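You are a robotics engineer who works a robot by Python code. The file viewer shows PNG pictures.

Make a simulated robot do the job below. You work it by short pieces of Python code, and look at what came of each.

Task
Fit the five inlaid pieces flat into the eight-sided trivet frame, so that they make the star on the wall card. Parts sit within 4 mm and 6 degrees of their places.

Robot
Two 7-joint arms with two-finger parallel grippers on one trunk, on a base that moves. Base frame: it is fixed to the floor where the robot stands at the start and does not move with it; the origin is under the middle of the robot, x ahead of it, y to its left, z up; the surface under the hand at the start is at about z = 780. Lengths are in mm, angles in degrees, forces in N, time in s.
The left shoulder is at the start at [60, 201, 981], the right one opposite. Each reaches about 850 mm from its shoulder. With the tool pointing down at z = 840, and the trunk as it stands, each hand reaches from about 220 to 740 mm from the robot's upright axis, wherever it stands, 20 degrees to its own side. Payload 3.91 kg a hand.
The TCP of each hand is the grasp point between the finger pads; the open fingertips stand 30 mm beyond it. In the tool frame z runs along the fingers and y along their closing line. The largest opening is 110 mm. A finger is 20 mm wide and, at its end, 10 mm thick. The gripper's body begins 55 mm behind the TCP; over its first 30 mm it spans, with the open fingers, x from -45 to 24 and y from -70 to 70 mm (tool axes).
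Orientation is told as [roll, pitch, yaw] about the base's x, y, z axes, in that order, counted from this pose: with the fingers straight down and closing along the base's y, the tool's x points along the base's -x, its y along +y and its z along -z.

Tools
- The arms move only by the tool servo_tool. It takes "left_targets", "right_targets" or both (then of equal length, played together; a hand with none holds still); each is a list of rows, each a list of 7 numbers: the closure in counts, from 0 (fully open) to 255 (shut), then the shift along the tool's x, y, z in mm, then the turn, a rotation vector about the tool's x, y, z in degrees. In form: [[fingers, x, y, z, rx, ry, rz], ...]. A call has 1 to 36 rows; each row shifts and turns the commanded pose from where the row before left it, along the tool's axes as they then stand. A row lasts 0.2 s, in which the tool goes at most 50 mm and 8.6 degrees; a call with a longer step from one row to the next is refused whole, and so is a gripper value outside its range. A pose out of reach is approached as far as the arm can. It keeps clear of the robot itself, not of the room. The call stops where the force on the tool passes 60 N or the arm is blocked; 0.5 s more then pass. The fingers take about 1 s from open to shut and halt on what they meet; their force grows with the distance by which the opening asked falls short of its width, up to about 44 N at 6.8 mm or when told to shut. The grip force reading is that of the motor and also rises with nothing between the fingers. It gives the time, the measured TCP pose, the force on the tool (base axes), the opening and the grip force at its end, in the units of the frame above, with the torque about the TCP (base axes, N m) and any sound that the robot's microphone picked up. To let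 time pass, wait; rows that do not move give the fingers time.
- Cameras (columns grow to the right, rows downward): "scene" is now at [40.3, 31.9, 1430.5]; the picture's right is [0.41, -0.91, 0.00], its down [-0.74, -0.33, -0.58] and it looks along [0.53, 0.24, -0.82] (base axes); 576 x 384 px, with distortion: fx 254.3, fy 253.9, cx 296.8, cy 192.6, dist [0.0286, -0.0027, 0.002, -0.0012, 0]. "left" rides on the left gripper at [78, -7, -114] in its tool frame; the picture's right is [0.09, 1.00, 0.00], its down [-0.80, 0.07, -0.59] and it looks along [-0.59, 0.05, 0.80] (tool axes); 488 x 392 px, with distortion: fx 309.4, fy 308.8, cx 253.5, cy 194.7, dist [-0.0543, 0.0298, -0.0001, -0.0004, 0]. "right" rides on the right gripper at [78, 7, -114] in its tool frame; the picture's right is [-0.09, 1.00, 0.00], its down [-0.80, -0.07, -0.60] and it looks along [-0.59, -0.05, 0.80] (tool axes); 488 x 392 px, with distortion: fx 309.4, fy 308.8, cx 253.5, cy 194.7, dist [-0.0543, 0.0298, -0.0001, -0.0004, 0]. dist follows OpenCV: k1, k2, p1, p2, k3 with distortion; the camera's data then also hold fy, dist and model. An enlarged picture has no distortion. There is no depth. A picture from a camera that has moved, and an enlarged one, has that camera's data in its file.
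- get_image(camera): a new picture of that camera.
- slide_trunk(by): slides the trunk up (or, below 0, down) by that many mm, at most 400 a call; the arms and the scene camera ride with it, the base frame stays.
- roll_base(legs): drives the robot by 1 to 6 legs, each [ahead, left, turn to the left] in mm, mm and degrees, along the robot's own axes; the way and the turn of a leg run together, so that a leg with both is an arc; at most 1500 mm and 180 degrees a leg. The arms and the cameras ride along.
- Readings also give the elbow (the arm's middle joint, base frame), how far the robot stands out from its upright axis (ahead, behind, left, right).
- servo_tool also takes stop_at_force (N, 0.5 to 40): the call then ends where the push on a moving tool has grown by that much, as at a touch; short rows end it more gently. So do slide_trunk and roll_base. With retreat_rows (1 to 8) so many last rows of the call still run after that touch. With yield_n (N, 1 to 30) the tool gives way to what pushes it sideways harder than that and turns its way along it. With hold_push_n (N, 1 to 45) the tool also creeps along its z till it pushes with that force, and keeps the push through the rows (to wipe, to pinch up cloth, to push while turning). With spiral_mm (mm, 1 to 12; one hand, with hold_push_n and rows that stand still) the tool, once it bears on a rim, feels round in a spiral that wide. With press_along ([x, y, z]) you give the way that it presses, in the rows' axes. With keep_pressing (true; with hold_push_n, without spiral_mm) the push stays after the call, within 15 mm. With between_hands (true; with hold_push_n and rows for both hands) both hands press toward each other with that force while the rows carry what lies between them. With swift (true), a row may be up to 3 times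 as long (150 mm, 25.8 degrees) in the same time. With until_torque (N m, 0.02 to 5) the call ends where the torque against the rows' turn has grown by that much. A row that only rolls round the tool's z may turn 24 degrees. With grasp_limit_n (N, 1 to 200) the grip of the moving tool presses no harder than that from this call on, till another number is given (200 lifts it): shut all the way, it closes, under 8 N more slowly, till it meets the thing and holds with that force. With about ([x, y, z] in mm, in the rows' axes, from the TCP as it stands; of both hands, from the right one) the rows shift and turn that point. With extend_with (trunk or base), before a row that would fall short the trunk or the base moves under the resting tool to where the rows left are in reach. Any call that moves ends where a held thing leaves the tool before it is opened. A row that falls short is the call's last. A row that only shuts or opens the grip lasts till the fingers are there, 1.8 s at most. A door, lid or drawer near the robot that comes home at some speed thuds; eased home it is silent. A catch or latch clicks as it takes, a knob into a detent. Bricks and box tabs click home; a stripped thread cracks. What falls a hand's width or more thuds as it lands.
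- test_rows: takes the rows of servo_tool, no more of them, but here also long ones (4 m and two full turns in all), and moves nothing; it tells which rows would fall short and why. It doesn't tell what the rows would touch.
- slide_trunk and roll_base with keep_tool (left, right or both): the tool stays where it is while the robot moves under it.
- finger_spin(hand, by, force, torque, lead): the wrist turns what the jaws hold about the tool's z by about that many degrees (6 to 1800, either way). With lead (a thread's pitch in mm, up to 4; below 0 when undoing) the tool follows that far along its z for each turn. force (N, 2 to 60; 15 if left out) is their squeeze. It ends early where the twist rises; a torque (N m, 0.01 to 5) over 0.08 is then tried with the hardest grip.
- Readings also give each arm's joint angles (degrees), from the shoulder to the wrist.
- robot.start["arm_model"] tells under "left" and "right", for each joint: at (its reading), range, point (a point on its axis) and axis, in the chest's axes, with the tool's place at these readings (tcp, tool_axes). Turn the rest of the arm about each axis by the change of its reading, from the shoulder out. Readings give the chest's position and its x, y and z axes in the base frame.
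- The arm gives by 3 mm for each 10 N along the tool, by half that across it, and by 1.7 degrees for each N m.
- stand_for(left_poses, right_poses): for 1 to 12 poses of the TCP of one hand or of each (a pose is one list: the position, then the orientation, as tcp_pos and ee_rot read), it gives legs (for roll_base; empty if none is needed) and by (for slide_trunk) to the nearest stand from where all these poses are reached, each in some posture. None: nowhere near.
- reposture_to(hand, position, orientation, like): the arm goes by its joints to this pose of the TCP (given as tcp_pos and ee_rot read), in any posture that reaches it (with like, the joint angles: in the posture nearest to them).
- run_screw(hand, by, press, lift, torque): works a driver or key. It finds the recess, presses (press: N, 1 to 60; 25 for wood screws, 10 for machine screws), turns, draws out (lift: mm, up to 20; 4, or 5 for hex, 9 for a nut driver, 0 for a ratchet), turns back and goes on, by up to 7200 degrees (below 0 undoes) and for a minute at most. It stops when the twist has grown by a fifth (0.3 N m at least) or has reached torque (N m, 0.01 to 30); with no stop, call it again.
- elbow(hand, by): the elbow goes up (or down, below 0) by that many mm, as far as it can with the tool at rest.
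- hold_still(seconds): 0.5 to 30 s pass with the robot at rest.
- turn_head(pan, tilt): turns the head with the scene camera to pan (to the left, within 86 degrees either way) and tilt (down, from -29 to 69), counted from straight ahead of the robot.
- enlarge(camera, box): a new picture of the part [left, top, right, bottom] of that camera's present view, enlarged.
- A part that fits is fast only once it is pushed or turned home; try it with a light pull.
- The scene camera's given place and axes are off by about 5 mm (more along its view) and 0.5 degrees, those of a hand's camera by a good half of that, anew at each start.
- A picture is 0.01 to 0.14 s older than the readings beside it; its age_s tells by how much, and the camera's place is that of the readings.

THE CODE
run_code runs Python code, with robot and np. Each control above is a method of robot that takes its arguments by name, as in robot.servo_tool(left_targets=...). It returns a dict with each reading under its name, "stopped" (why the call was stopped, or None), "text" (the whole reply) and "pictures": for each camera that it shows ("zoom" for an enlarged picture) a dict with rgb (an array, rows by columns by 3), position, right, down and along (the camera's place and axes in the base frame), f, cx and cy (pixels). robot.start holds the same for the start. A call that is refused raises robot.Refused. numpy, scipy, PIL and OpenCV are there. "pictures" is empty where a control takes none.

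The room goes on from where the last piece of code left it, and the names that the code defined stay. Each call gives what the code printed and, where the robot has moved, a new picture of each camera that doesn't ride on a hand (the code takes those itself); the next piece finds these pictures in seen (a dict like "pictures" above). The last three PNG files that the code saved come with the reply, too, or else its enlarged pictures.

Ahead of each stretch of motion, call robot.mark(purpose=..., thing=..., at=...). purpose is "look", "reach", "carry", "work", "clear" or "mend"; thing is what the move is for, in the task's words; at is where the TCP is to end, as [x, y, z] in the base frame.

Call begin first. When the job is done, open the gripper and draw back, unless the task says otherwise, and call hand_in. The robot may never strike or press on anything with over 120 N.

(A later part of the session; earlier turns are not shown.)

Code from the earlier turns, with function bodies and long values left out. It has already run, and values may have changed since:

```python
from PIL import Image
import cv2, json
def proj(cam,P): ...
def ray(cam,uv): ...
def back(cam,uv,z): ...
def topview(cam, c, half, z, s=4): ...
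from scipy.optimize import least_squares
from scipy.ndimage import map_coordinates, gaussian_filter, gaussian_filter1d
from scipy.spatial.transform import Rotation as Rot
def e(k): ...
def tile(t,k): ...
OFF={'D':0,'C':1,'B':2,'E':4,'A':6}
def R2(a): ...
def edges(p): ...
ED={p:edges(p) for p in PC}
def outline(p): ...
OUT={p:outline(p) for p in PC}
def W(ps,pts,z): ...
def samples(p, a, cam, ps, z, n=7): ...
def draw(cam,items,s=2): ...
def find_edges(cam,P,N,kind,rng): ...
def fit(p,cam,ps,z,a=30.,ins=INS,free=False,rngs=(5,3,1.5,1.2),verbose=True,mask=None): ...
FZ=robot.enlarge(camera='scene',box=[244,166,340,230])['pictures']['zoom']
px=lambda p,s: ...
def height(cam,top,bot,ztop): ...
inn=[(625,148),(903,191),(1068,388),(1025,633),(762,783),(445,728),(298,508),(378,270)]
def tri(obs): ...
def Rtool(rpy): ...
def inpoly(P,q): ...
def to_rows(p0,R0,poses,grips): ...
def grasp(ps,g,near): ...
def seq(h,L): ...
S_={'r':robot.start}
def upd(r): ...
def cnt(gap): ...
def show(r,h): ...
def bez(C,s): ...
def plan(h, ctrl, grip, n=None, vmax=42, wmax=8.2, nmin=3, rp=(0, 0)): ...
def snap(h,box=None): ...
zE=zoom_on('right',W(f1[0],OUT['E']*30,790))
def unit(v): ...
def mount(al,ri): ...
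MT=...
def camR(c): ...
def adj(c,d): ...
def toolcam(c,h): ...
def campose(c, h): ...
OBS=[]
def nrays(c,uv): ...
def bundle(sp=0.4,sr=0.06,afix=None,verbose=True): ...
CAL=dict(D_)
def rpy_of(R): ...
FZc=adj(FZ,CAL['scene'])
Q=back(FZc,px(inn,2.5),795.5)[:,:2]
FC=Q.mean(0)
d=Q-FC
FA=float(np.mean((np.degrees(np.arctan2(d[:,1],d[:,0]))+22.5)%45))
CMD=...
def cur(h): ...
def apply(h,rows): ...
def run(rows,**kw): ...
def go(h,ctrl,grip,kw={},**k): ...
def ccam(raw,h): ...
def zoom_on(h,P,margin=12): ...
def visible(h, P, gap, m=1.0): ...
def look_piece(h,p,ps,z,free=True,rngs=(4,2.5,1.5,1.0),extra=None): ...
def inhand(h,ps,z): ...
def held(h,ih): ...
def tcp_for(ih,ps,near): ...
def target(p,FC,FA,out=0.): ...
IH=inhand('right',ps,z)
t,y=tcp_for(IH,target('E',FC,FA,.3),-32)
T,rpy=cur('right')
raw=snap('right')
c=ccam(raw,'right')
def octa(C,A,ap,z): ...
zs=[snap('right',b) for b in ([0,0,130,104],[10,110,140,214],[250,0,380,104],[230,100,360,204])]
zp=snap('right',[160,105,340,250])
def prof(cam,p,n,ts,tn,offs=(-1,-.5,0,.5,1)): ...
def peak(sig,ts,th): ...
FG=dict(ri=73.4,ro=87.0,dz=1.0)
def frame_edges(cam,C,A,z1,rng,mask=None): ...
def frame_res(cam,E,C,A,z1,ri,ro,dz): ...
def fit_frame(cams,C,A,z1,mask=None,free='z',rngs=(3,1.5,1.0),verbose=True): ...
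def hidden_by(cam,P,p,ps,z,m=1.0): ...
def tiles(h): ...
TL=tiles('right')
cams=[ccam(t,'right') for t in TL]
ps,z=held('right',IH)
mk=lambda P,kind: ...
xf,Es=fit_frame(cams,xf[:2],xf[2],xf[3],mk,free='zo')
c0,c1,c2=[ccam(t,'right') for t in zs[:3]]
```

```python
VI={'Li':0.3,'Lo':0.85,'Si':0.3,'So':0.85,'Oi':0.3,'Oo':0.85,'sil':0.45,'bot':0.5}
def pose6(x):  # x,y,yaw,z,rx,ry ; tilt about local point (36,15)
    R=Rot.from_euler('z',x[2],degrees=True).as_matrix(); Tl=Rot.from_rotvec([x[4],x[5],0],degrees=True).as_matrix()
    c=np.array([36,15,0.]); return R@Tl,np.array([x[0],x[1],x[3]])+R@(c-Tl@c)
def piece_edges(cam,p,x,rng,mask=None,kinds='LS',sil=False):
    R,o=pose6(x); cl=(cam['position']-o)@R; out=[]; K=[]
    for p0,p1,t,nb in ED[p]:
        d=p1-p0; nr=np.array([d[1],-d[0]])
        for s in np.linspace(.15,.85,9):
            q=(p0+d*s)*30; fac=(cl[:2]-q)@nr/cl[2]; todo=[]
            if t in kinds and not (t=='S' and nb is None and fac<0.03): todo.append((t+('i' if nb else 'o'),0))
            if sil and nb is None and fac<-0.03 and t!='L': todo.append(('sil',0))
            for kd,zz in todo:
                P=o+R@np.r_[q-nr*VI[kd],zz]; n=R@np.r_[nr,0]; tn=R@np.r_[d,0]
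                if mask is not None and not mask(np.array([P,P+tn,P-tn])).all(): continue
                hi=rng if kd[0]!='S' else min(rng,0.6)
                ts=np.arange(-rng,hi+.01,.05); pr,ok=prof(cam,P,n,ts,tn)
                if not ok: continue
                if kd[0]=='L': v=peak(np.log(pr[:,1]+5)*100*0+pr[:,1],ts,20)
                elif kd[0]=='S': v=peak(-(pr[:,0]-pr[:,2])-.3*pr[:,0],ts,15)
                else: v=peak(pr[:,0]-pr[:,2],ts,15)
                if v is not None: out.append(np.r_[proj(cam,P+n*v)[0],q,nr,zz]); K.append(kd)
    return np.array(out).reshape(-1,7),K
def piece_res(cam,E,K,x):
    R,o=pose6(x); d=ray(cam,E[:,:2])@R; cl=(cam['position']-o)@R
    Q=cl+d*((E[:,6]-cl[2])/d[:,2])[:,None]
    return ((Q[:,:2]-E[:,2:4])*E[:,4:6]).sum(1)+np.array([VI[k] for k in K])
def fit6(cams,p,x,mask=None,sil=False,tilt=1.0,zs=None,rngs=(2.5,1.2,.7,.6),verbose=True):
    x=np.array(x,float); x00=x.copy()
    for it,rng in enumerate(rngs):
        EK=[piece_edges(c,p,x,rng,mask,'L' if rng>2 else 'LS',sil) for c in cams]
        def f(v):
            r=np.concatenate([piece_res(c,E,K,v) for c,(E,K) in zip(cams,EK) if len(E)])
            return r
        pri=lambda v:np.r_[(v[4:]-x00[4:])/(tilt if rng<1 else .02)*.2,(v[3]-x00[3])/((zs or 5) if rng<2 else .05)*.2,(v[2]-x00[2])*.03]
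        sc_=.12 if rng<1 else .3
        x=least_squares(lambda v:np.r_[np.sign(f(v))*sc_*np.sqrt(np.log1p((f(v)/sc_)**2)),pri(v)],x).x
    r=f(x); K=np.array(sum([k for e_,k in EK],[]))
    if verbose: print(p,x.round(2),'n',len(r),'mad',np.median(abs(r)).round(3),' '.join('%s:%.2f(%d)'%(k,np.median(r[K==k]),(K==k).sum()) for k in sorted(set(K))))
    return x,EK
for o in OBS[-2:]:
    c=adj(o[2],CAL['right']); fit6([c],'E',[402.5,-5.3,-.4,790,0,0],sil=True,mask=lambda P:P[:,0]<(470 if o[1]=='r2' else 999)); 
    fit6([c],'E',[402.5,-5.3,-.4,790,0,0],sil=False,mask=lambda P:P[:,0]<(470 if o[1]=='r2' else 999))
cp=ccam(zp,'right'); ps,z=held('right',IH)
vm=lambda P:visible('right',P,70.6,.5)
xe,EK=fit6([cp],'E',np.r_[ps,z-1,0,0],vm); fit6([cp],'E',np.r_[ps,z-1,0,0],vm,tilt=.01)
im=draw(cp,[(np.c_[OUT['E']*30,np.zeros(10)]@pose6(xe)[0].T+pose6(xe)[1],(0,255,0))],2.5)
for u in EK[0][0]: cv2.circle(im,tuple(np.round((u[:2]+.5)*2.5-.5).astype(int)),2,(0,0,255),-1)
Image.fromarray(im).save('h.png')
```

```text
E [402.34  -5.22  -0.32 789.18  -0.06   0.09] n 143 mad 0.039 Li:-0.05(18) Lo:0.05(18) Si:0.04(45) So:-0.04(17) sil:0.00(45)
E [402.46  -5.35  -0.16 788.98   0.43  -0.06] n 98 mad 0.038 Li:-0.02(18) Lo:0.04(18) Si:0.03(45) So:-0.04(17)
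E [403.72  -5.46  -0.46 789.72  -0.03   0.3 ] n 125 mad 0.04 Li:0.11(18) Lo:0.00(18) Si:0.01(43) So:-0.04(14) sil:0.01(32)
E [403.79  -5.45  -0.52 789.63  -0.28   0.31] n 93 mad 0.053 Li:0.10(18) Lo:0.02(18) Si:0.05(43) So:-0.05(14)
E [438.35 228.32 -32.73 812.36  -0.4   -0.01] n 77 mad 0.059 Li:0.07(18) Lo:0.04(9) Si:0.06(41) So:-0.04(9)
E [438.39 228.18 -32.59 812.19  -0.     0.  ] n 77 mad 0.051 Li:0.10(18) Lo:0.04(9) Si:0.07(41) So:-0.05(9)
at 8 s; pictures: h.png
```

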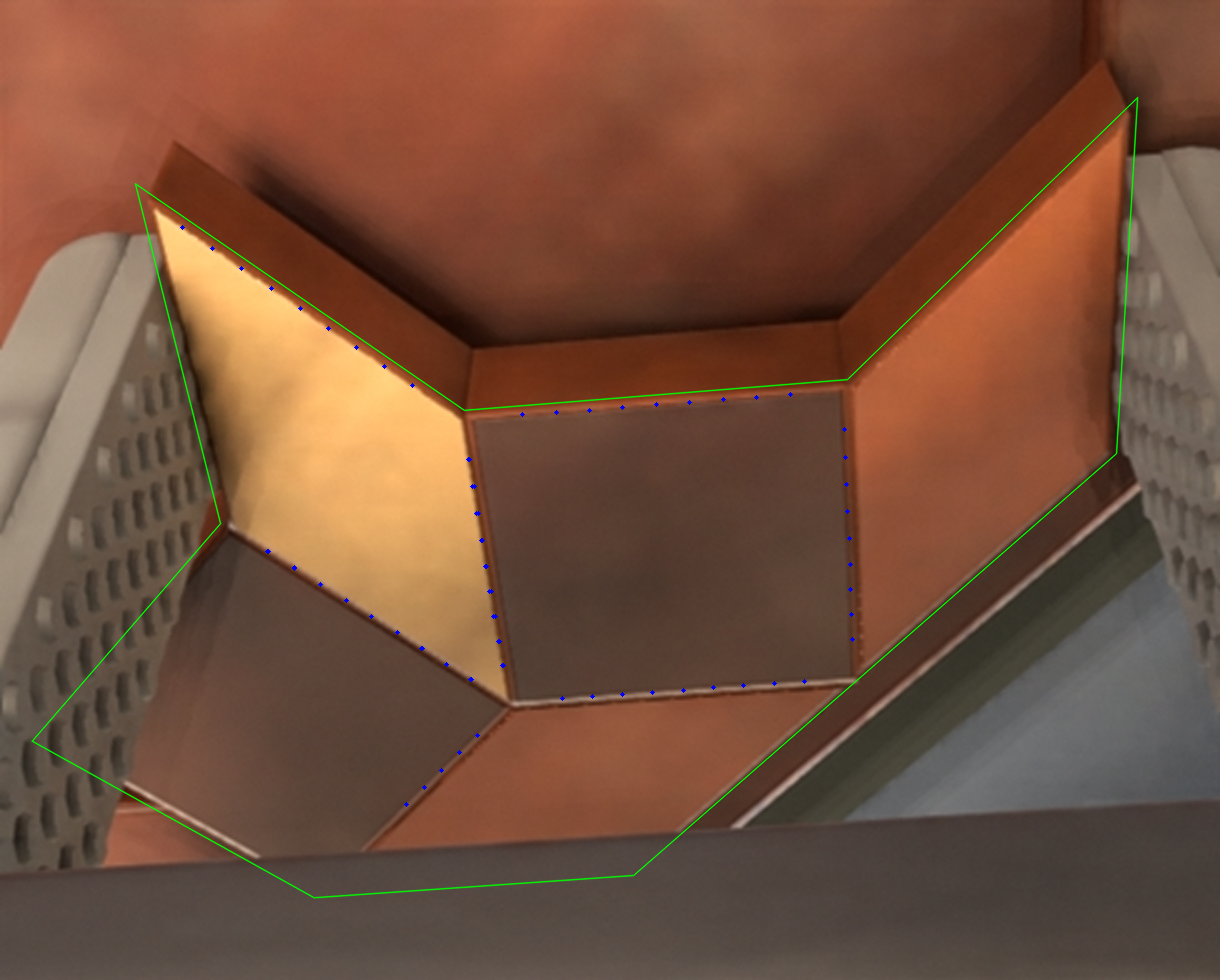

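```python
FR_={'right':np.r_[xf[:2],12.35,xf[3]]}
IH=inhand('right',np.array([438.4,228.25,-32.66]),812.05); print(IH)
t,y=tcp_for(IH,target('E',FR_['right'][:2],12.35,.3),-32); print(t,y)
robot.mark(purpose='carry',thing='first inlaid piece into the trivet frame',at=[t[0],t[1],828.8])
T,rpy=cur('right')
rows=to_rows(T,CMD['right'][1],[(np.r_[t,zz],Rtool([0,0,y])) for zz in (835.5,833,830.5,828.8)],[255]*4)
r=run({'right':rows},stop_at_force=4)
def survey(h,p,IH,placed=(),vis=True):
    gap=S_['r'][h+'_finger_gap']; ps,z=held(h,IH)
    cp=ccam(zoom_on(h,W(ps,OUT[p]*30,z),4),h)
    xe,EK=fit6([cp],p,np.r_[ps,z,0,0],lambda P:visible(h,P,gap,.5),zs=.6)
    cams=[ccam(t,h) for t in tiles(h)]
    def mk(P,kind):
        m=visible(h,P,gap)&~hidden_by(cp,P,p,xe[:3],xe[3])
        for q,(qs,qz) in placed: m&=~hidden_by(cp,P,q,qs,qz,2.)
        return m
    F=FR_[h]; xf,Es=fit_frame(cams,F[:2],F[2],F[3],mk,free='z')
    return xe,xf,cp,cams
xe,xf,cp,cams=survey('right','E',IH)
print('piece - target',xe[:3]-target('E',xf[:2],xf[2],0)+[0,0,360],'top above z1',xe[3]-xf[3])
c=ccam(snap('right',[140,70,360,247]),'right')
Image.fromarray(draw(c,[(octa(xf[:2],xf[2],FG['ri'],xf[3]),(0,255,255))],2.5)).save('h.png')
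```

```text
(array([-16.27045104, -36.50841709,   0.20050688]), np.float64(24.950000000000045))
[470.71363739 250.32901587] -32.85050687530213
t 9.4 stopped stopped in row 4 (right hand): the force on the tool changed by as much as was asked; the commanded pose now lies on the row's line, as far along as the tool got right [469.9, 250.3, 828.7] [-0.4, 0.1, -32.8] F [-0.5, 0.3, 0.1] T [0.04, 0.01, 0.01] gap 70.6 grip 17.0 chest [1.0, 1.3, 980.7]
  cmd [470.7 250.3 828.8] [  0.     0.   -32.85] 4 rows
E [437.28 228.47 -32.71 804.02  -0.36  -0.07] n 77 mad 0.052 Li:0.07(18) Lo:0.04(9) Si:0.06(41) So:-0.04(9)
frame [437.09 228.74  12.09 794.83  73.27  86.99] n 72 mad 0.1
    i1:-0.08(11) i2:-0.16(7) i4:0.19(9) i5:-0.07(18) i6:0.19(6) o0:0.07(7) o1:0.01(11) o2:0.28(3)
piece - target [ 0.19620511 -0.26679236  0.19565058] top above z1 9.188929689151223
at 9 s; pictures: scene, h.png
```

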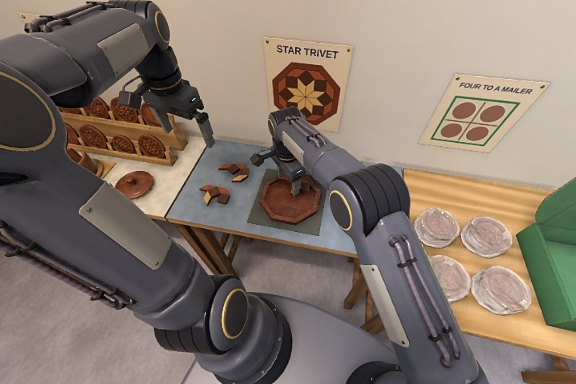

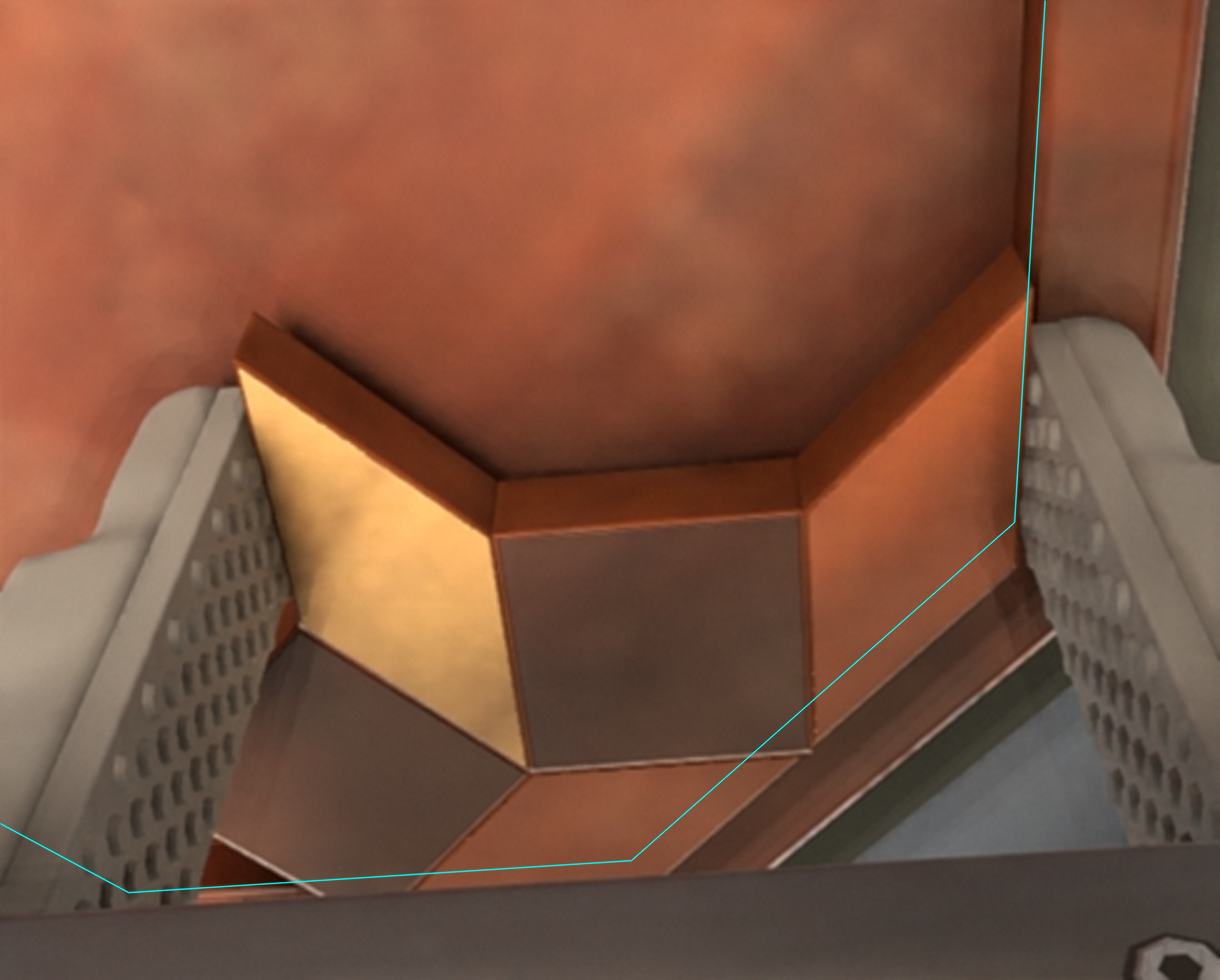

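```python
print(campose(snap('right'),'right')[0],rpy_of(campose(snap('right'),'right')[1]), 'hover was',campose(TL[0],'right')[0],rpy_of(campose(TL[0],'right')[1]))
# camera motion between hover and now, from the frame's and mat's texture and edges
TL2=tiles('right')
def tiltcam(c,T,v):
    Q=Rot.from_rotvec([v[0],v[1],0],degrees=True).as_matrix(); o=dict(c)
    o.update(position=T+Q@(c['position']-T),right=Q@c['right'],down=Q@c['down'],along=Q@c['along']); return o
def fit_frame6(cams,Es,x,T,sig=.3):
    def f(v): return np.concatenate([frame_res(tiltcam(c,T,v[4:]),E,v[:2],v[2],v[3],FG['ri'],FG['ro'],FG['dz']) for c,E in zip(cams,Es) if len(E)]+[v[4:]/sig*.2])
    s=least_squares(f,np.r_[x[:4],0,0],loss='cauchy',f_scale=.25); print(s.x.round(2),(np.sqrt(np.diag(np.linalg.inv(s.jac.T@s.jac)))*.25).round(2),np.median(abs(s.fun)).round(3)); return s.x
cams=[ccam(t,'right') for t in TL2]
mk=lambda P,kind:visible('right',P,70.6)&~hidden_by(cp,P,'E',xe[:3],xe[3])
xf2,Es2=fit_frame(cams,xf[:2],xf[2],xf[3],mk)
fit_frame6(cams,Es2,xf2,CMD['right'][0]); fit_frame6(cams,Es2,xf2,CMD['right'][0],3)
ims=[]
for c,E in zip(cams,Es2):
    im=draw(c,[(octa(xf2[:2],xf2[2],FG['ri'],xf2[3]-8.1),(0,255,255))],1)
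    for u in E: cv2.circle(im,tuple(np.round(u[:2]).astype(int)),1,(0,255,0),-1)
    ims.append(im)
Image.fromarray(np.vstack([np.hstack(ims[:3]),np.hstack(ims[3:])])).save('h.png')
za=snap('right',[285,80,367,146]); zb=snap('right',[150,190,232,256])
Image.fromarray(cv2.resize(np.hstack([zb['rgb'],za['rgb']]),None,fx=1.6,fy=1.6,interpolation=cv2.INTER_CUBIC)).save('h2.png')
```

```text
[471.41365462 249.37814419 829.34707696] [ -0.40498033   0.07738749 -32.79148272] hover was [471.45847849 249.3777279  835.05698747] [ -0.44881738   0.00098648 -32.83337321]
frame [437.08 228.74  12.1  794.83  73.27  86.99] n 72 mad 0.11
    i1:-0.08(11) i2:-0.16(7) i4:0.19(9) i5:-0.08(18) i6:0.19(6) o0:0.08(7) o1:0.01(11) o2:0.28(3)
[436.83 228.41  12.23 795.2   -0.36   0.11] [0.2  0.18 0.15 0.16 0.18 0.15] 0.056
[436.81 228.37  12.24 795.23  -0.4    0.11] [0.21 0.18 0.15 0.16 0.18 0.16] 0.049
at 9 s; pictures: h.png, h2.png
```

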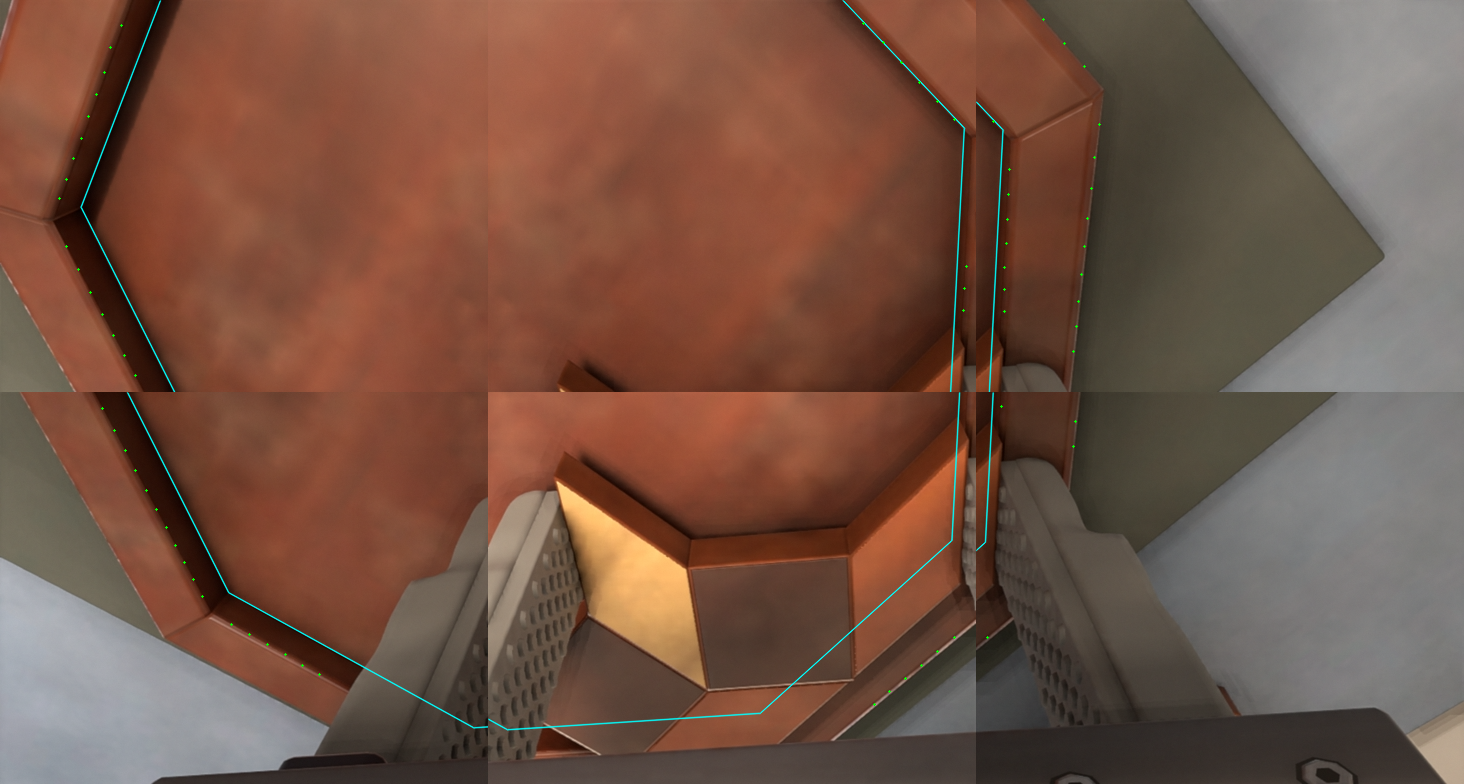

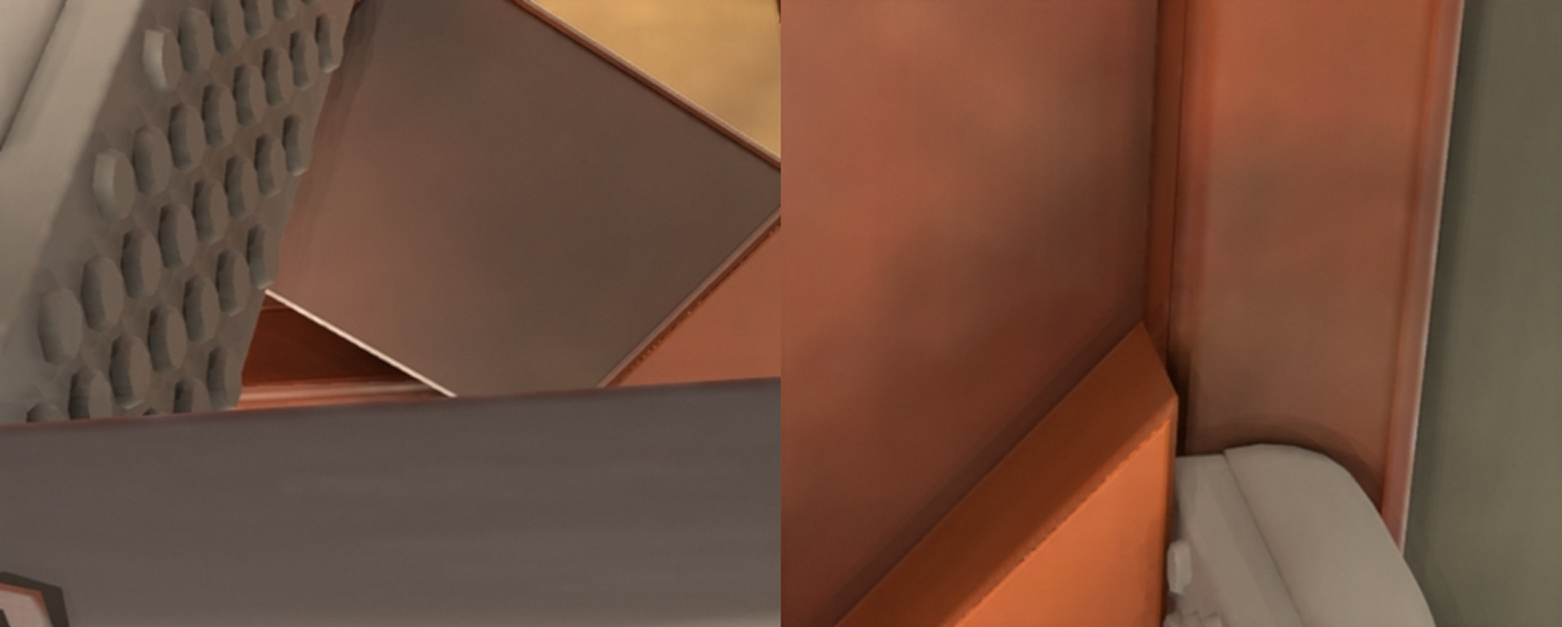

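```python
r=run({'right':[[255,0.1,0,0.6,0,0,0]]*2+[[255,0,0,0.6,0,0,0]]*4},stop_at_force=2.5)
print(campose(snap('right'),'right')[0])
def survey(h,p,IH,placed=(),tiltsig=.3):
    gap=S_['r'][h+'_finger_gap']; T=CMD[h][0]
    cams=[ccam(t,h) for t in tiles(h)]
    xe=None
    if p:
        ps,z=held(h,IH); cp=ccam(zoom_on(h,W(ps,OUT[p]*30,z),4),h)
        xe,EK=fit6([cp],p,np.r_[ps,z,0,0],lambda P:visible(h,P,gap,.5),zs=.6)
    def mk(P,kind):
        m=visible(h,P,gap)
        if p: m&=~hidden_by(cams[0],P,p,xe[:3],xe[3])
        for q,(qs,qz) in placed: m&=~hidden_by(cams[0],P,q,qs,qz,2.)
        return m
    F=FR_[h]; xf,Es=fit_frame(cams,F[:2],F[2],F[3],mk,free='z')
    xf=fit_frame6(cams,Es,xf,T,tiltsig); cams=[tiltcam(c,T,xf[4:]) for c in cams]
    if p:
        Q=Rot.from_rotvec([xf[4],xf[5],0],degrees=True).as_matrix()
        c3=W(xe[:3],[[36,15]],xe[3])[0]; d=T+Q@(c3-T)-c3; xe=xe+[d[0],d[1],0,d[2],0,0]
        e_=xe[:3]-target(p,xf[:2],xf[2]); e_[2]=(e_[2]+180)%360-180
        print('piece - nominal',e_.round(2),'top above z1',round(xe[3]-xf[3],2))
    return xe,xf,cams
FR_['right'][3]=792.5
xe,xf,cams=survey('right','E',IH)
c=snap('right',[140,70,360,247]); Image.fromarray(cv2.resize(c['rgb'],None,fx=2.5,fy=2.5,interpolation=cv2.INTER_CUBIC)).save('h.png')
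```

```text
t 10.4 stopped stopped in row 3 (right hand): the force on the tool changed by as much as was asked; the commanded pose now lies on the row's line, as far along as the tool got right [470.3, 249.9, 828.6] [-0.4, 0.1, -32.8] F [-0.5, 1.2, 0.2] T [0.02, 0.02, 0.03] gap 70.6 grip 16.8 chest [1.1, 1.3, 980.7]
  cmd [470.5 250.4 825.2] [  0.     0.   -32.85] 6 rows
[471.82922481 249.05278655 829.36627161]
E [437.11 228.57 -32.7  800.42  -0.35  -0.06] n 77 mad 0.05 Li:0.07(18) Lo:0.04(9) Si:0.06(41) So:-0.03(9)
frame [436.87 229.1   12.04 791.27  73.27  86.99] n 71 mad 0.1
    i1:-0.08(10) i2:-0.19(7) i4:0.19(9) i5:-0.07(18) i6:0.19(6) o0:0.07(7) o1:0.01(11) o2:0.25(3)
[436.64 228.77  12.18 791.61  -0.36   0.09] [0.2  0.19 0.15 0.16 0.18 0.15] 0.053
piece - nominal [ 0.43 -0.36  0.12] top above z1 8.98
at 10 s; pictures: scene, h.png
```

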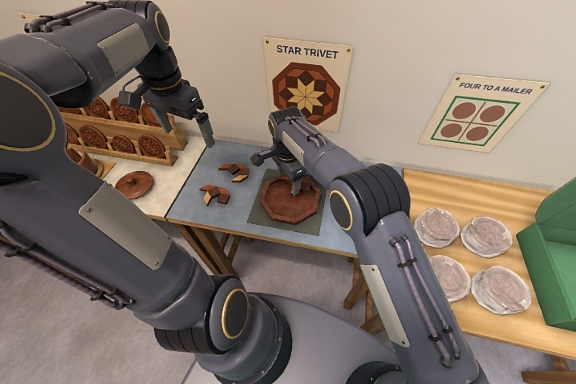

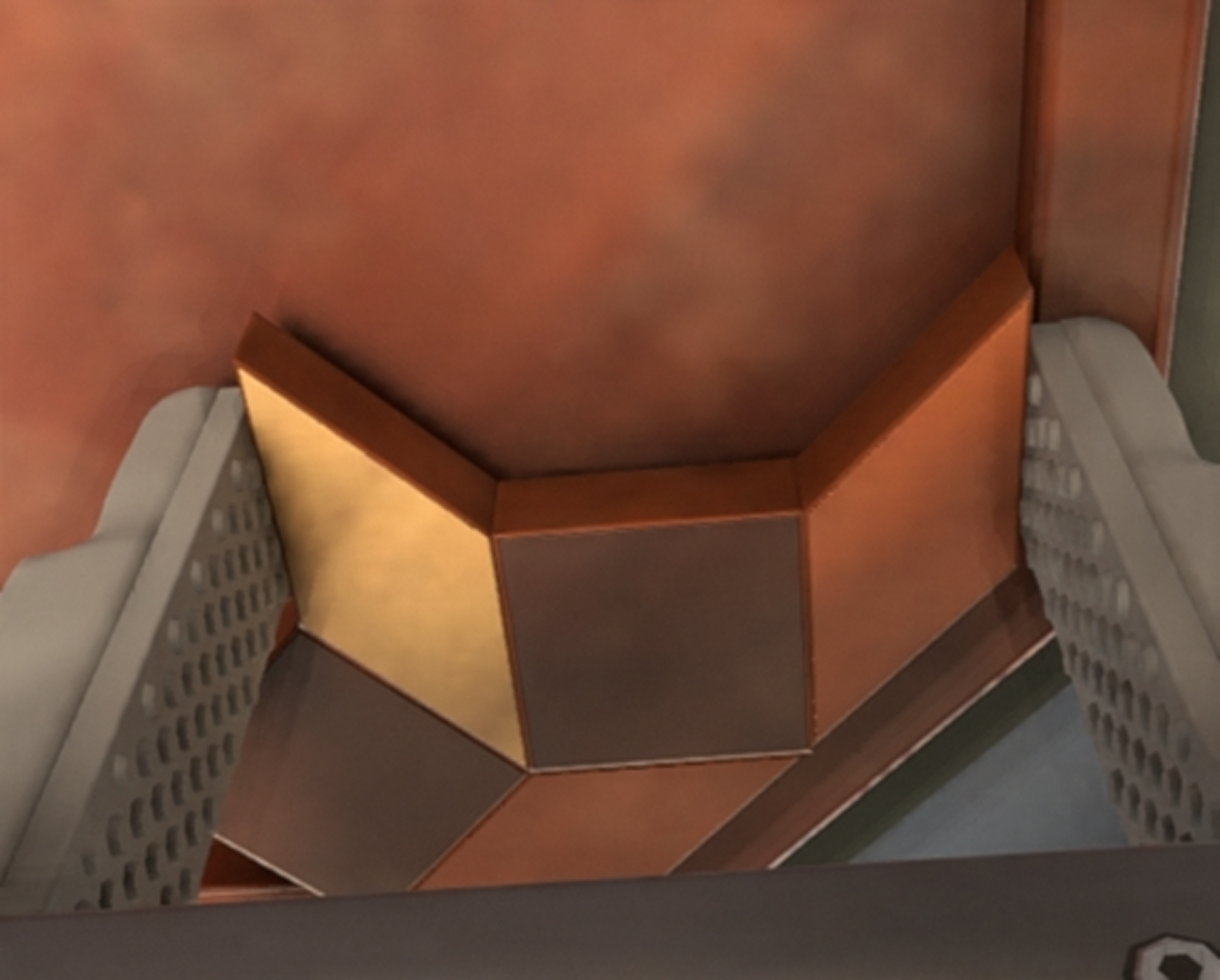

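```python
sz=robot.enlarge(camera='scene',box=[252,160,348,224])['pictures']['zoom']
lz=snap('left',[0,90,130,194])
Image.fromarray(cv2.resize(sz['rgb'],None,fx=2.5,fy=2.5,interpolation=cv2.INTER_CUBIC)).save('h.png')
Image.fromarray(cv2.resize(lz['rgb'],None,fx=2.5,fy=2.5,interpolation=cv2.INTER_CUBIC)).save('h2.png')
```

```text
at 10 s; pictures: h.png, h2.png
```

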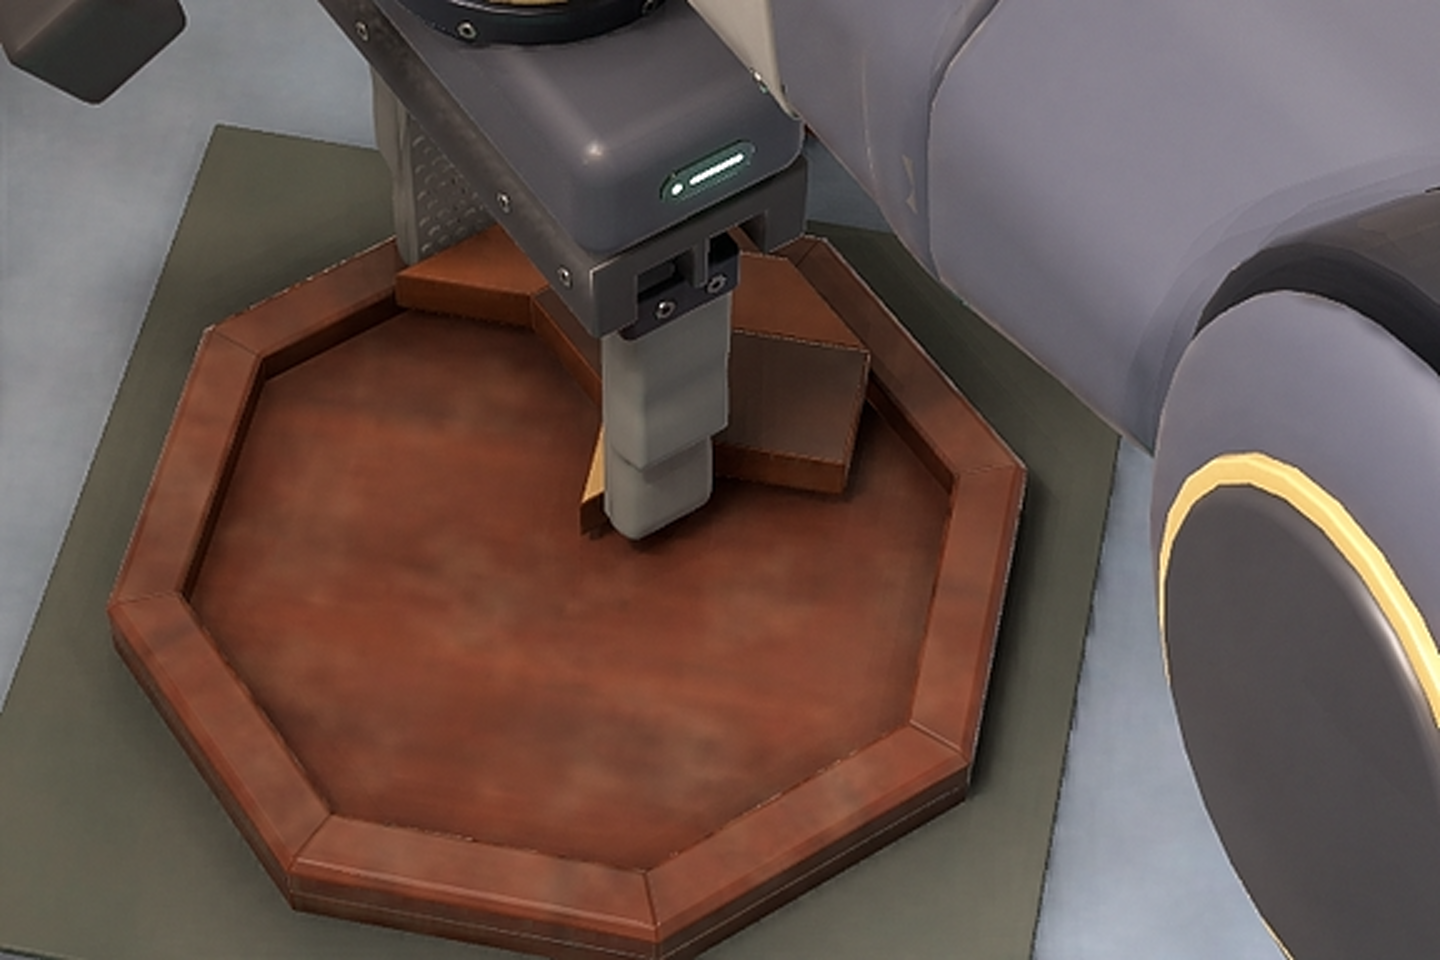

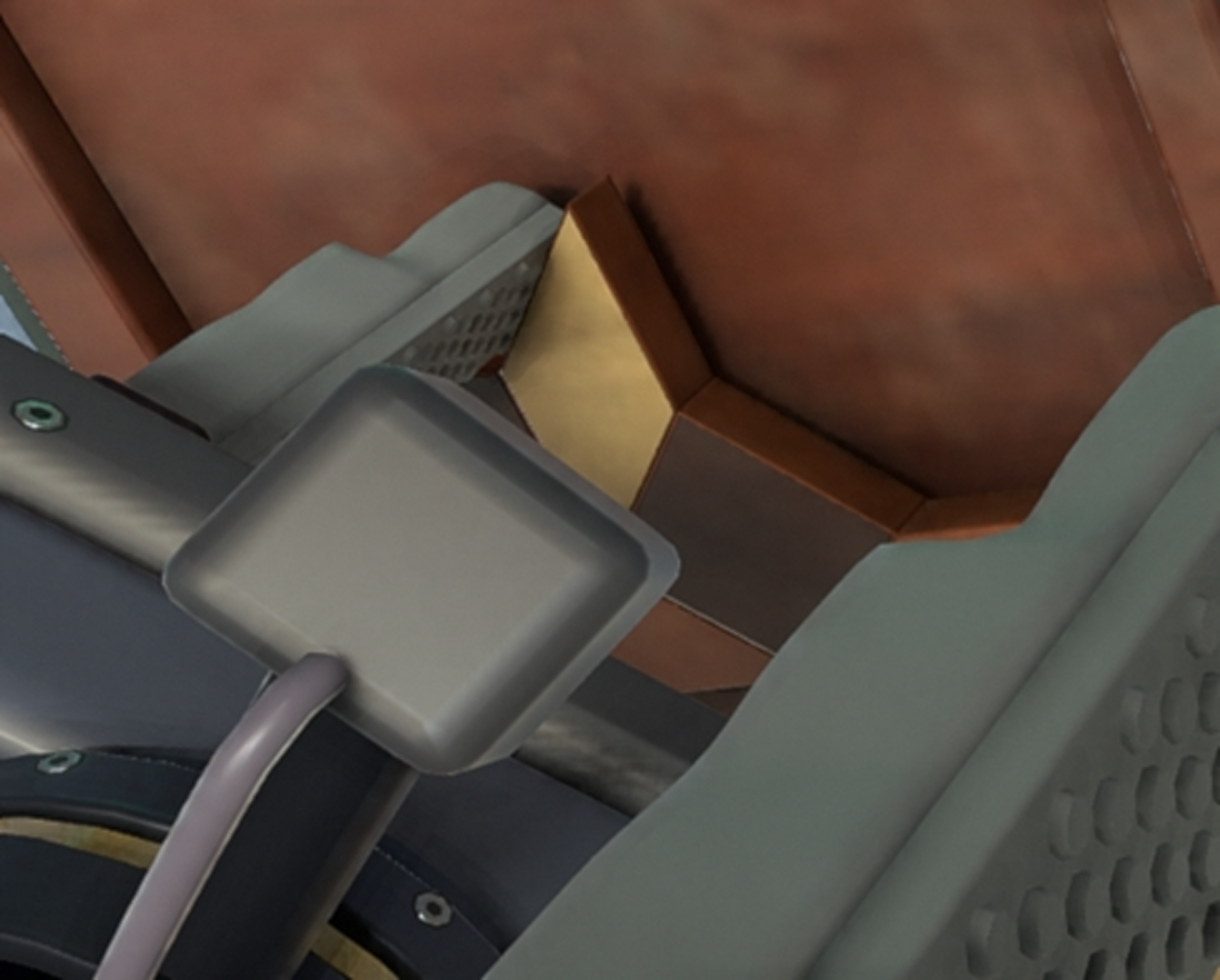

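```python
szc=adj(sz,CAL['scene'])
def mk(P,kind):
    uv=(proj(szc,P)+.5)*2.5; return (uv[:,1]>420)|(uv[:,0]<380)
FGs=dict(FG)
xs,Es=fit_frame([szc],FC,FA,795,mk,free='')
lzc=adj(lz,CAL['left'])
print([v for v in OUT['E']*30])
def inset(O,d):
    out=[]
    for i in range(len(O)):
        a=unit(O[i]-O[i-1]); b=unit(O[(i+1)%len(O)]-O[i]); na=np.array([a[1],-a[0]]); nb=np.array([b[1],-b[0]])
        out.append(O[i]-d*(na+nb)/(1+na@nb))
    return np.array(out)
OI=inset(OUT['E']*30,.5)
pts=[(7,0,(397,277)),(7,-10,(397,303)),(0,0,(582,503)),(0,-10,(582,532)),(2,0,(845,465)),(2,-10,(843,493)),(3,0,(868,350))]
for hgt in (7,8,9,10,11):
    # slide the piece along the hand camera's ray to this height over z1
    cpos=cams[0]['position']; c3=W(xe[:3],[[30,25]],xe[3])[0]; dz=hgt-(xe[3]-xf[3]); d=(c3-cpos)/(c3-cpos)[2]*dz
    rel=xe[:3]+[d[0],d[1],0]-np.r_[xf[:3]]; ps=rel+xs[:3]
    res=np.array([proj(szc,W(ps,[OI[i]],xs[3]+hgt+zz))[0]-px(u,2.5) for i,zz,u in pts])*2.5
    print(hgt,res.mean(0).round(1),res.std(0).round(1))
Image.fromarray(cv2.resize(sz['rgb'][85:165,110:230],None,fx=10,fy=10,interpolation=cv2.INTER_CUBIC)).save('h.png')
Image.fromarray(cv2.resize(sz['rgb'][115:215,290:400],None,fx=9,fy=9,interpolation=cv2.INTER_CUBIC)).save('h2.png')
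```

```text
frame [438.62 228.86  11.99 795.    73.27  86.99] n 104 mad 0.19
    i1:0.08(6) i2:0.13(14) i3:-0.10(14) i4:0.36(14) i5:0.55(14) i6:0.73(14) i7:0.14(4) o1:0.04(8) o2:-0.04(14) o7:-0.23(2)
[array([0., 0.]), array([30.,  0.]), array([ 51.21320344, -21.21320344]), array([72.42640687,  0.        ]), array([72.42640687, 30.        ]), array([51.21320344, 51.21320344]), array([30.        , 72.42640687]), array([ 0.        , 72.42640687]), array([21.21320344, 51.21320344]), array([21.21320344, 21.21320344])]
7 [4.2 3.2] [1.6 2.5]
8 [1.2 1.2] [1.6 2.5]
9 [-1.9 -0.7] [1.7 2.6]
10 [-4.9 -2.6] [1.7 2.7]
11 [-8.  -4.5] [1.8 2.7]
at 10 s; pictures: h.png, h2.png
```

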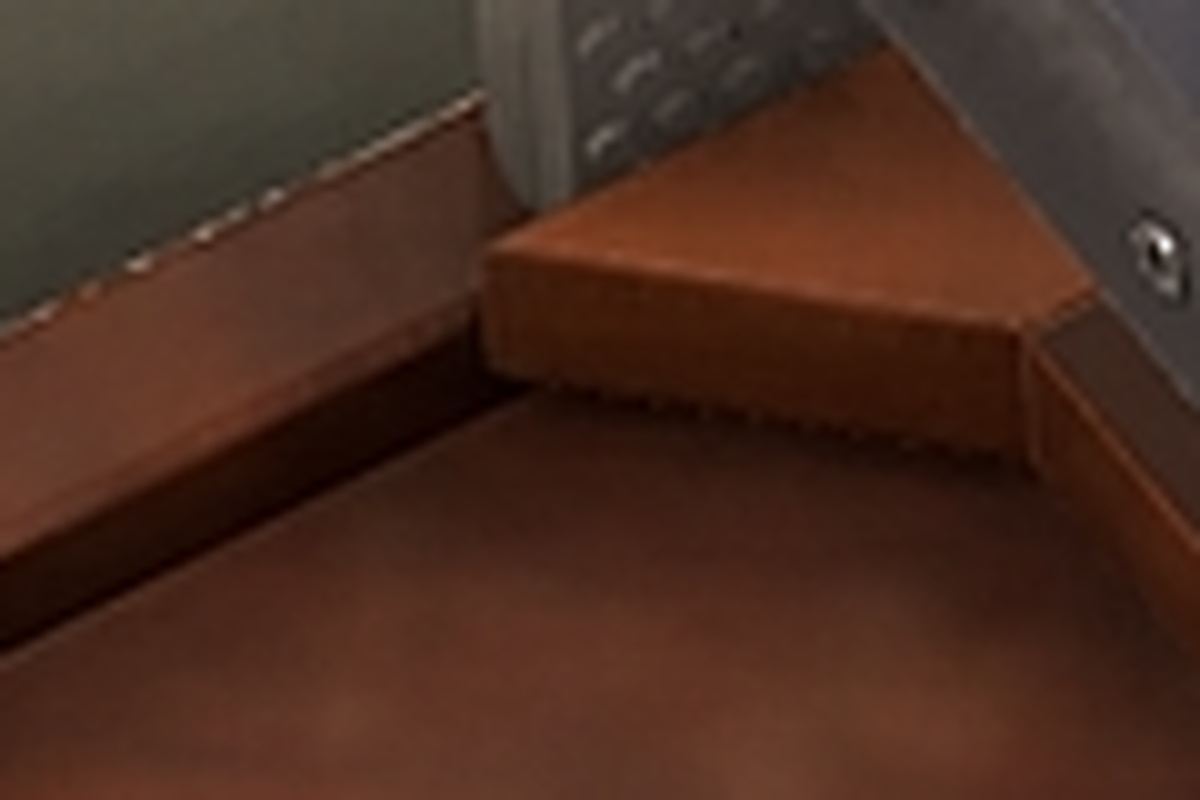

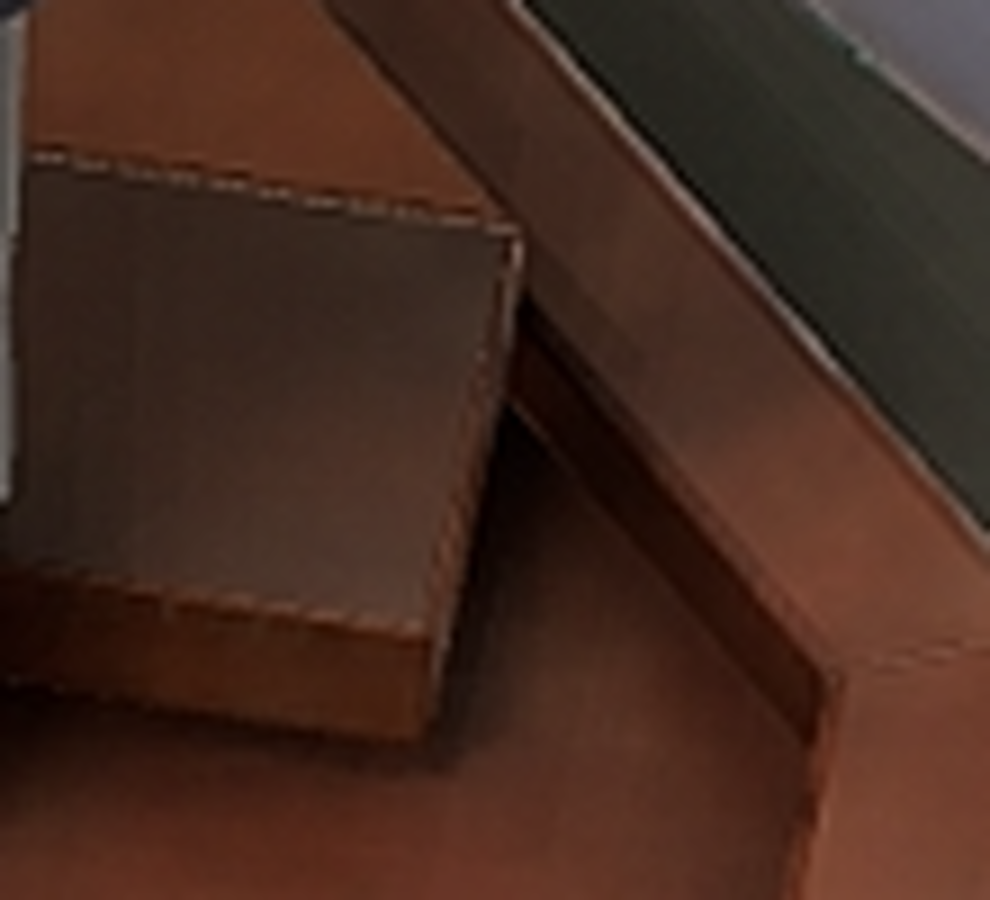

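```python
cE_=adj(zE,CAL['right'])
print('thick',[height(cE_,px(t,2.5),px(b_,2.5),789.8) for t,b_ in (((222,193),(242,150)),((1117,118),(1099,76)),((514,406),(518,357)),((865,380),(858,330)))])
CMD_keep=CMD['right']; CMD['right']=(np.array([471.9,250.1,837.]),Rtool([0,0,-32.86])); cp0=ccam(zp,'right'); CMD['right']=CMD_keep
print('thick',[height(cp0,px(t,2.5),px(b_,2.5),812.1) for t,b_ in (((149,198),(175,141)),((1130,113),(1103,62)),((466,413),(471,349)),((850,384),(838,320)))])
print('scene',[height(szc,px(t,2.5),px(b_,2.5),804) for t,b_ in (((397,277),(397,305)),((582,503),(582,532)),((845,465),(843,493)))])
za=snap('right',[0,45,82,111]); zb=snap('right',[50,160,132,226])
Image.fromarray(cv2.resize(np.hstack([za['rgb'],zb['rgb']]),None,fx=1.7,fy=1.7,interpolation=cv2.INTER_CUBIC)).save('h2.png')
```

```text
thick [np.float64(9.97), np.float64(10.14), np.float64(9.82), np.float64(10.24)]
thick [np.float64(10.19), np.float64(9.7), np.float64(10.11), np.float64(10.34)]
scene [np.float64(9.34), np.float64(10.12), np.float64(9.71)]
at 10 s; pictures: h2.png
```

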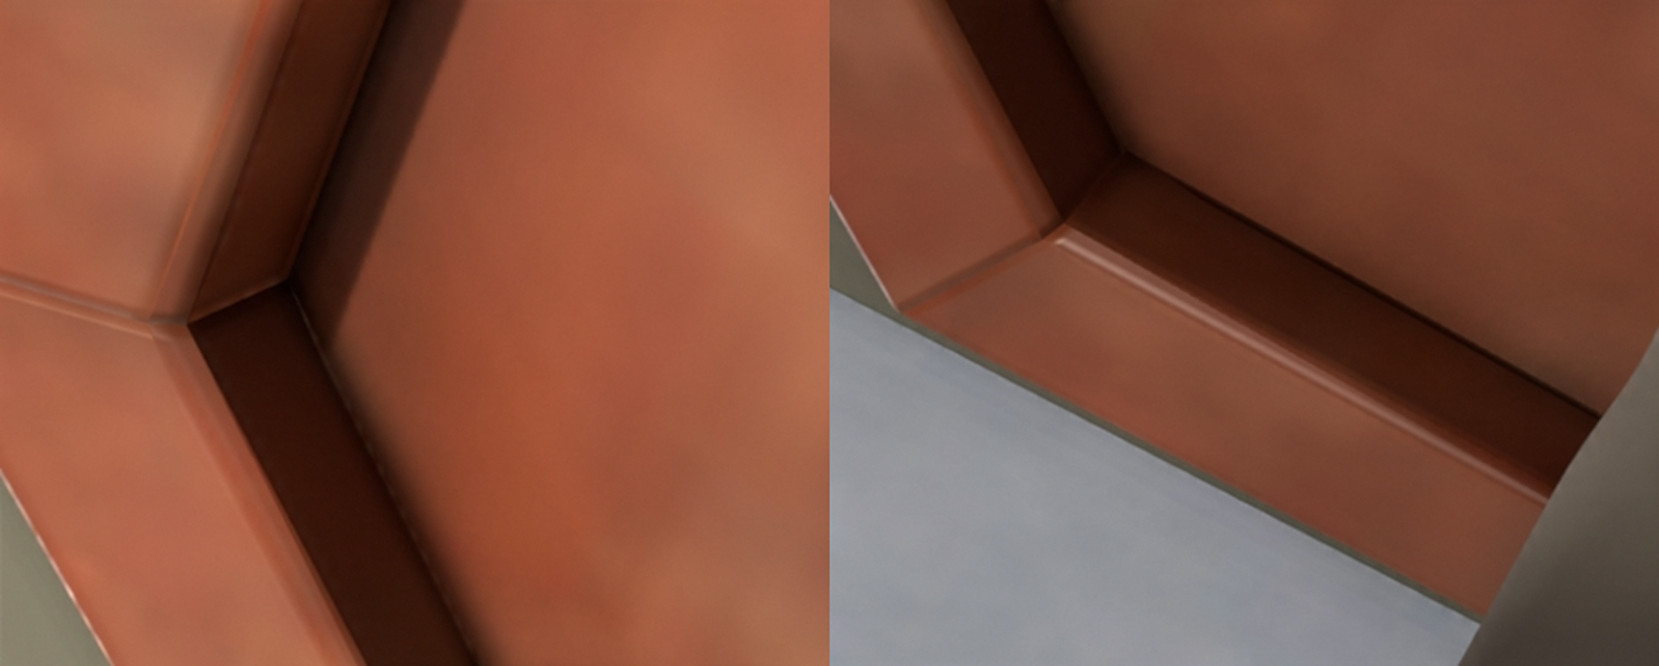

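```python
CMD['right']=(np.array([470.6,250.3,829.2]),CMD['right'][1])
robot.mark(purpose='clear',thing='first inlaid piece in the trivet frame',at=[470.6,250.3,829.6])
r=run({'right':[[cnt(80),0,0,-0.4,0,0,0],[cnt(80),0,0,0,0,0,0]]})
FR_['right']=np.array([436.9,228.5,12.25,795.7])
PL={}
def check(h,keys,guess=None,zrel=1.9):
    gap=S_['r'][h+'_finger_gap']; F=FR_[h]
    placed=[(q,(target(q,F[:2],F[2]),F[3]+zrel)) for q in keys]
    _,xf,cams=survey(h,None,None,placed)
    out={}
    for q in keys:
        ps=target(q,xf[:2],xf[2])+(PL.get(q,np.zeros(3)))
        c=tiltcam(ccam(zoom_on(h,W(ps,OUT[q]*30,xf[3]+zrel),6),h),CMD[h][0],xf[4:])
        x,EK=fit6([c],q,np.r_[ps,xf[3]+zrel,0,0],lambda P:visible(h,P,gap,.5),zs=2)
        e_=x[:3]-target(q,xf[:2],xf[2]); print('  ',q,'off nominal',e_.round(2),'top over z1',round(x[3]-xf[3],2),'tilt',x[4:].round(2)); out[q]=(e_,x)
    return out,xf
o,xf=check('right',['E'])
c=snap('right',[140,50,360,227]); Image.fromarray(cv2.resize(c['rgb'],None,fx=2.5,fy=2.5,interpolation=cv2.INTER_CUBIC)).save('h.png')
```

```text
t 11.1 stopped None right [471.2, 249.7, 828.9] [-0.4, 0.1, -32.9] F [0.4, 0.6, 0.1] T [0.0, -0.02, 0.0] gap 79.5 grip 0.1 chest [1.2, 1.2, 980.7]
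  cmd [470.6 250.3 829.6] [  0.     0.   -32.85] 2 rows
frame [436.73 229.79  12.18 795.5   73.27  86.99] n 69 mad 0.1
    i1:-0.14(8) i2:-0.11(7) i4:0.22(9) i5:-0.08(18) i6:0.04(5) o0:0.09(9) o1:0.02(11) o2:0.35(2)
[436.41 229.38  12.36 795.93  -0.45   0.13] [0.19 0.17 0.14 0.15 0.17 0.15] 0.048
E [436.56 228.82 327.46 800.61  -0.19  -0.08] n 93 mad 0.045 Li:0.01(18) Lo:0.02(18) Si:0.04(43) So:-0.04(14)
   E off nominal [ 0.14 -0.56  0.1 ] top over z1 4.68 tilt [-0.19 -0.08]
at 11 s; pictures: scene, h.png
```

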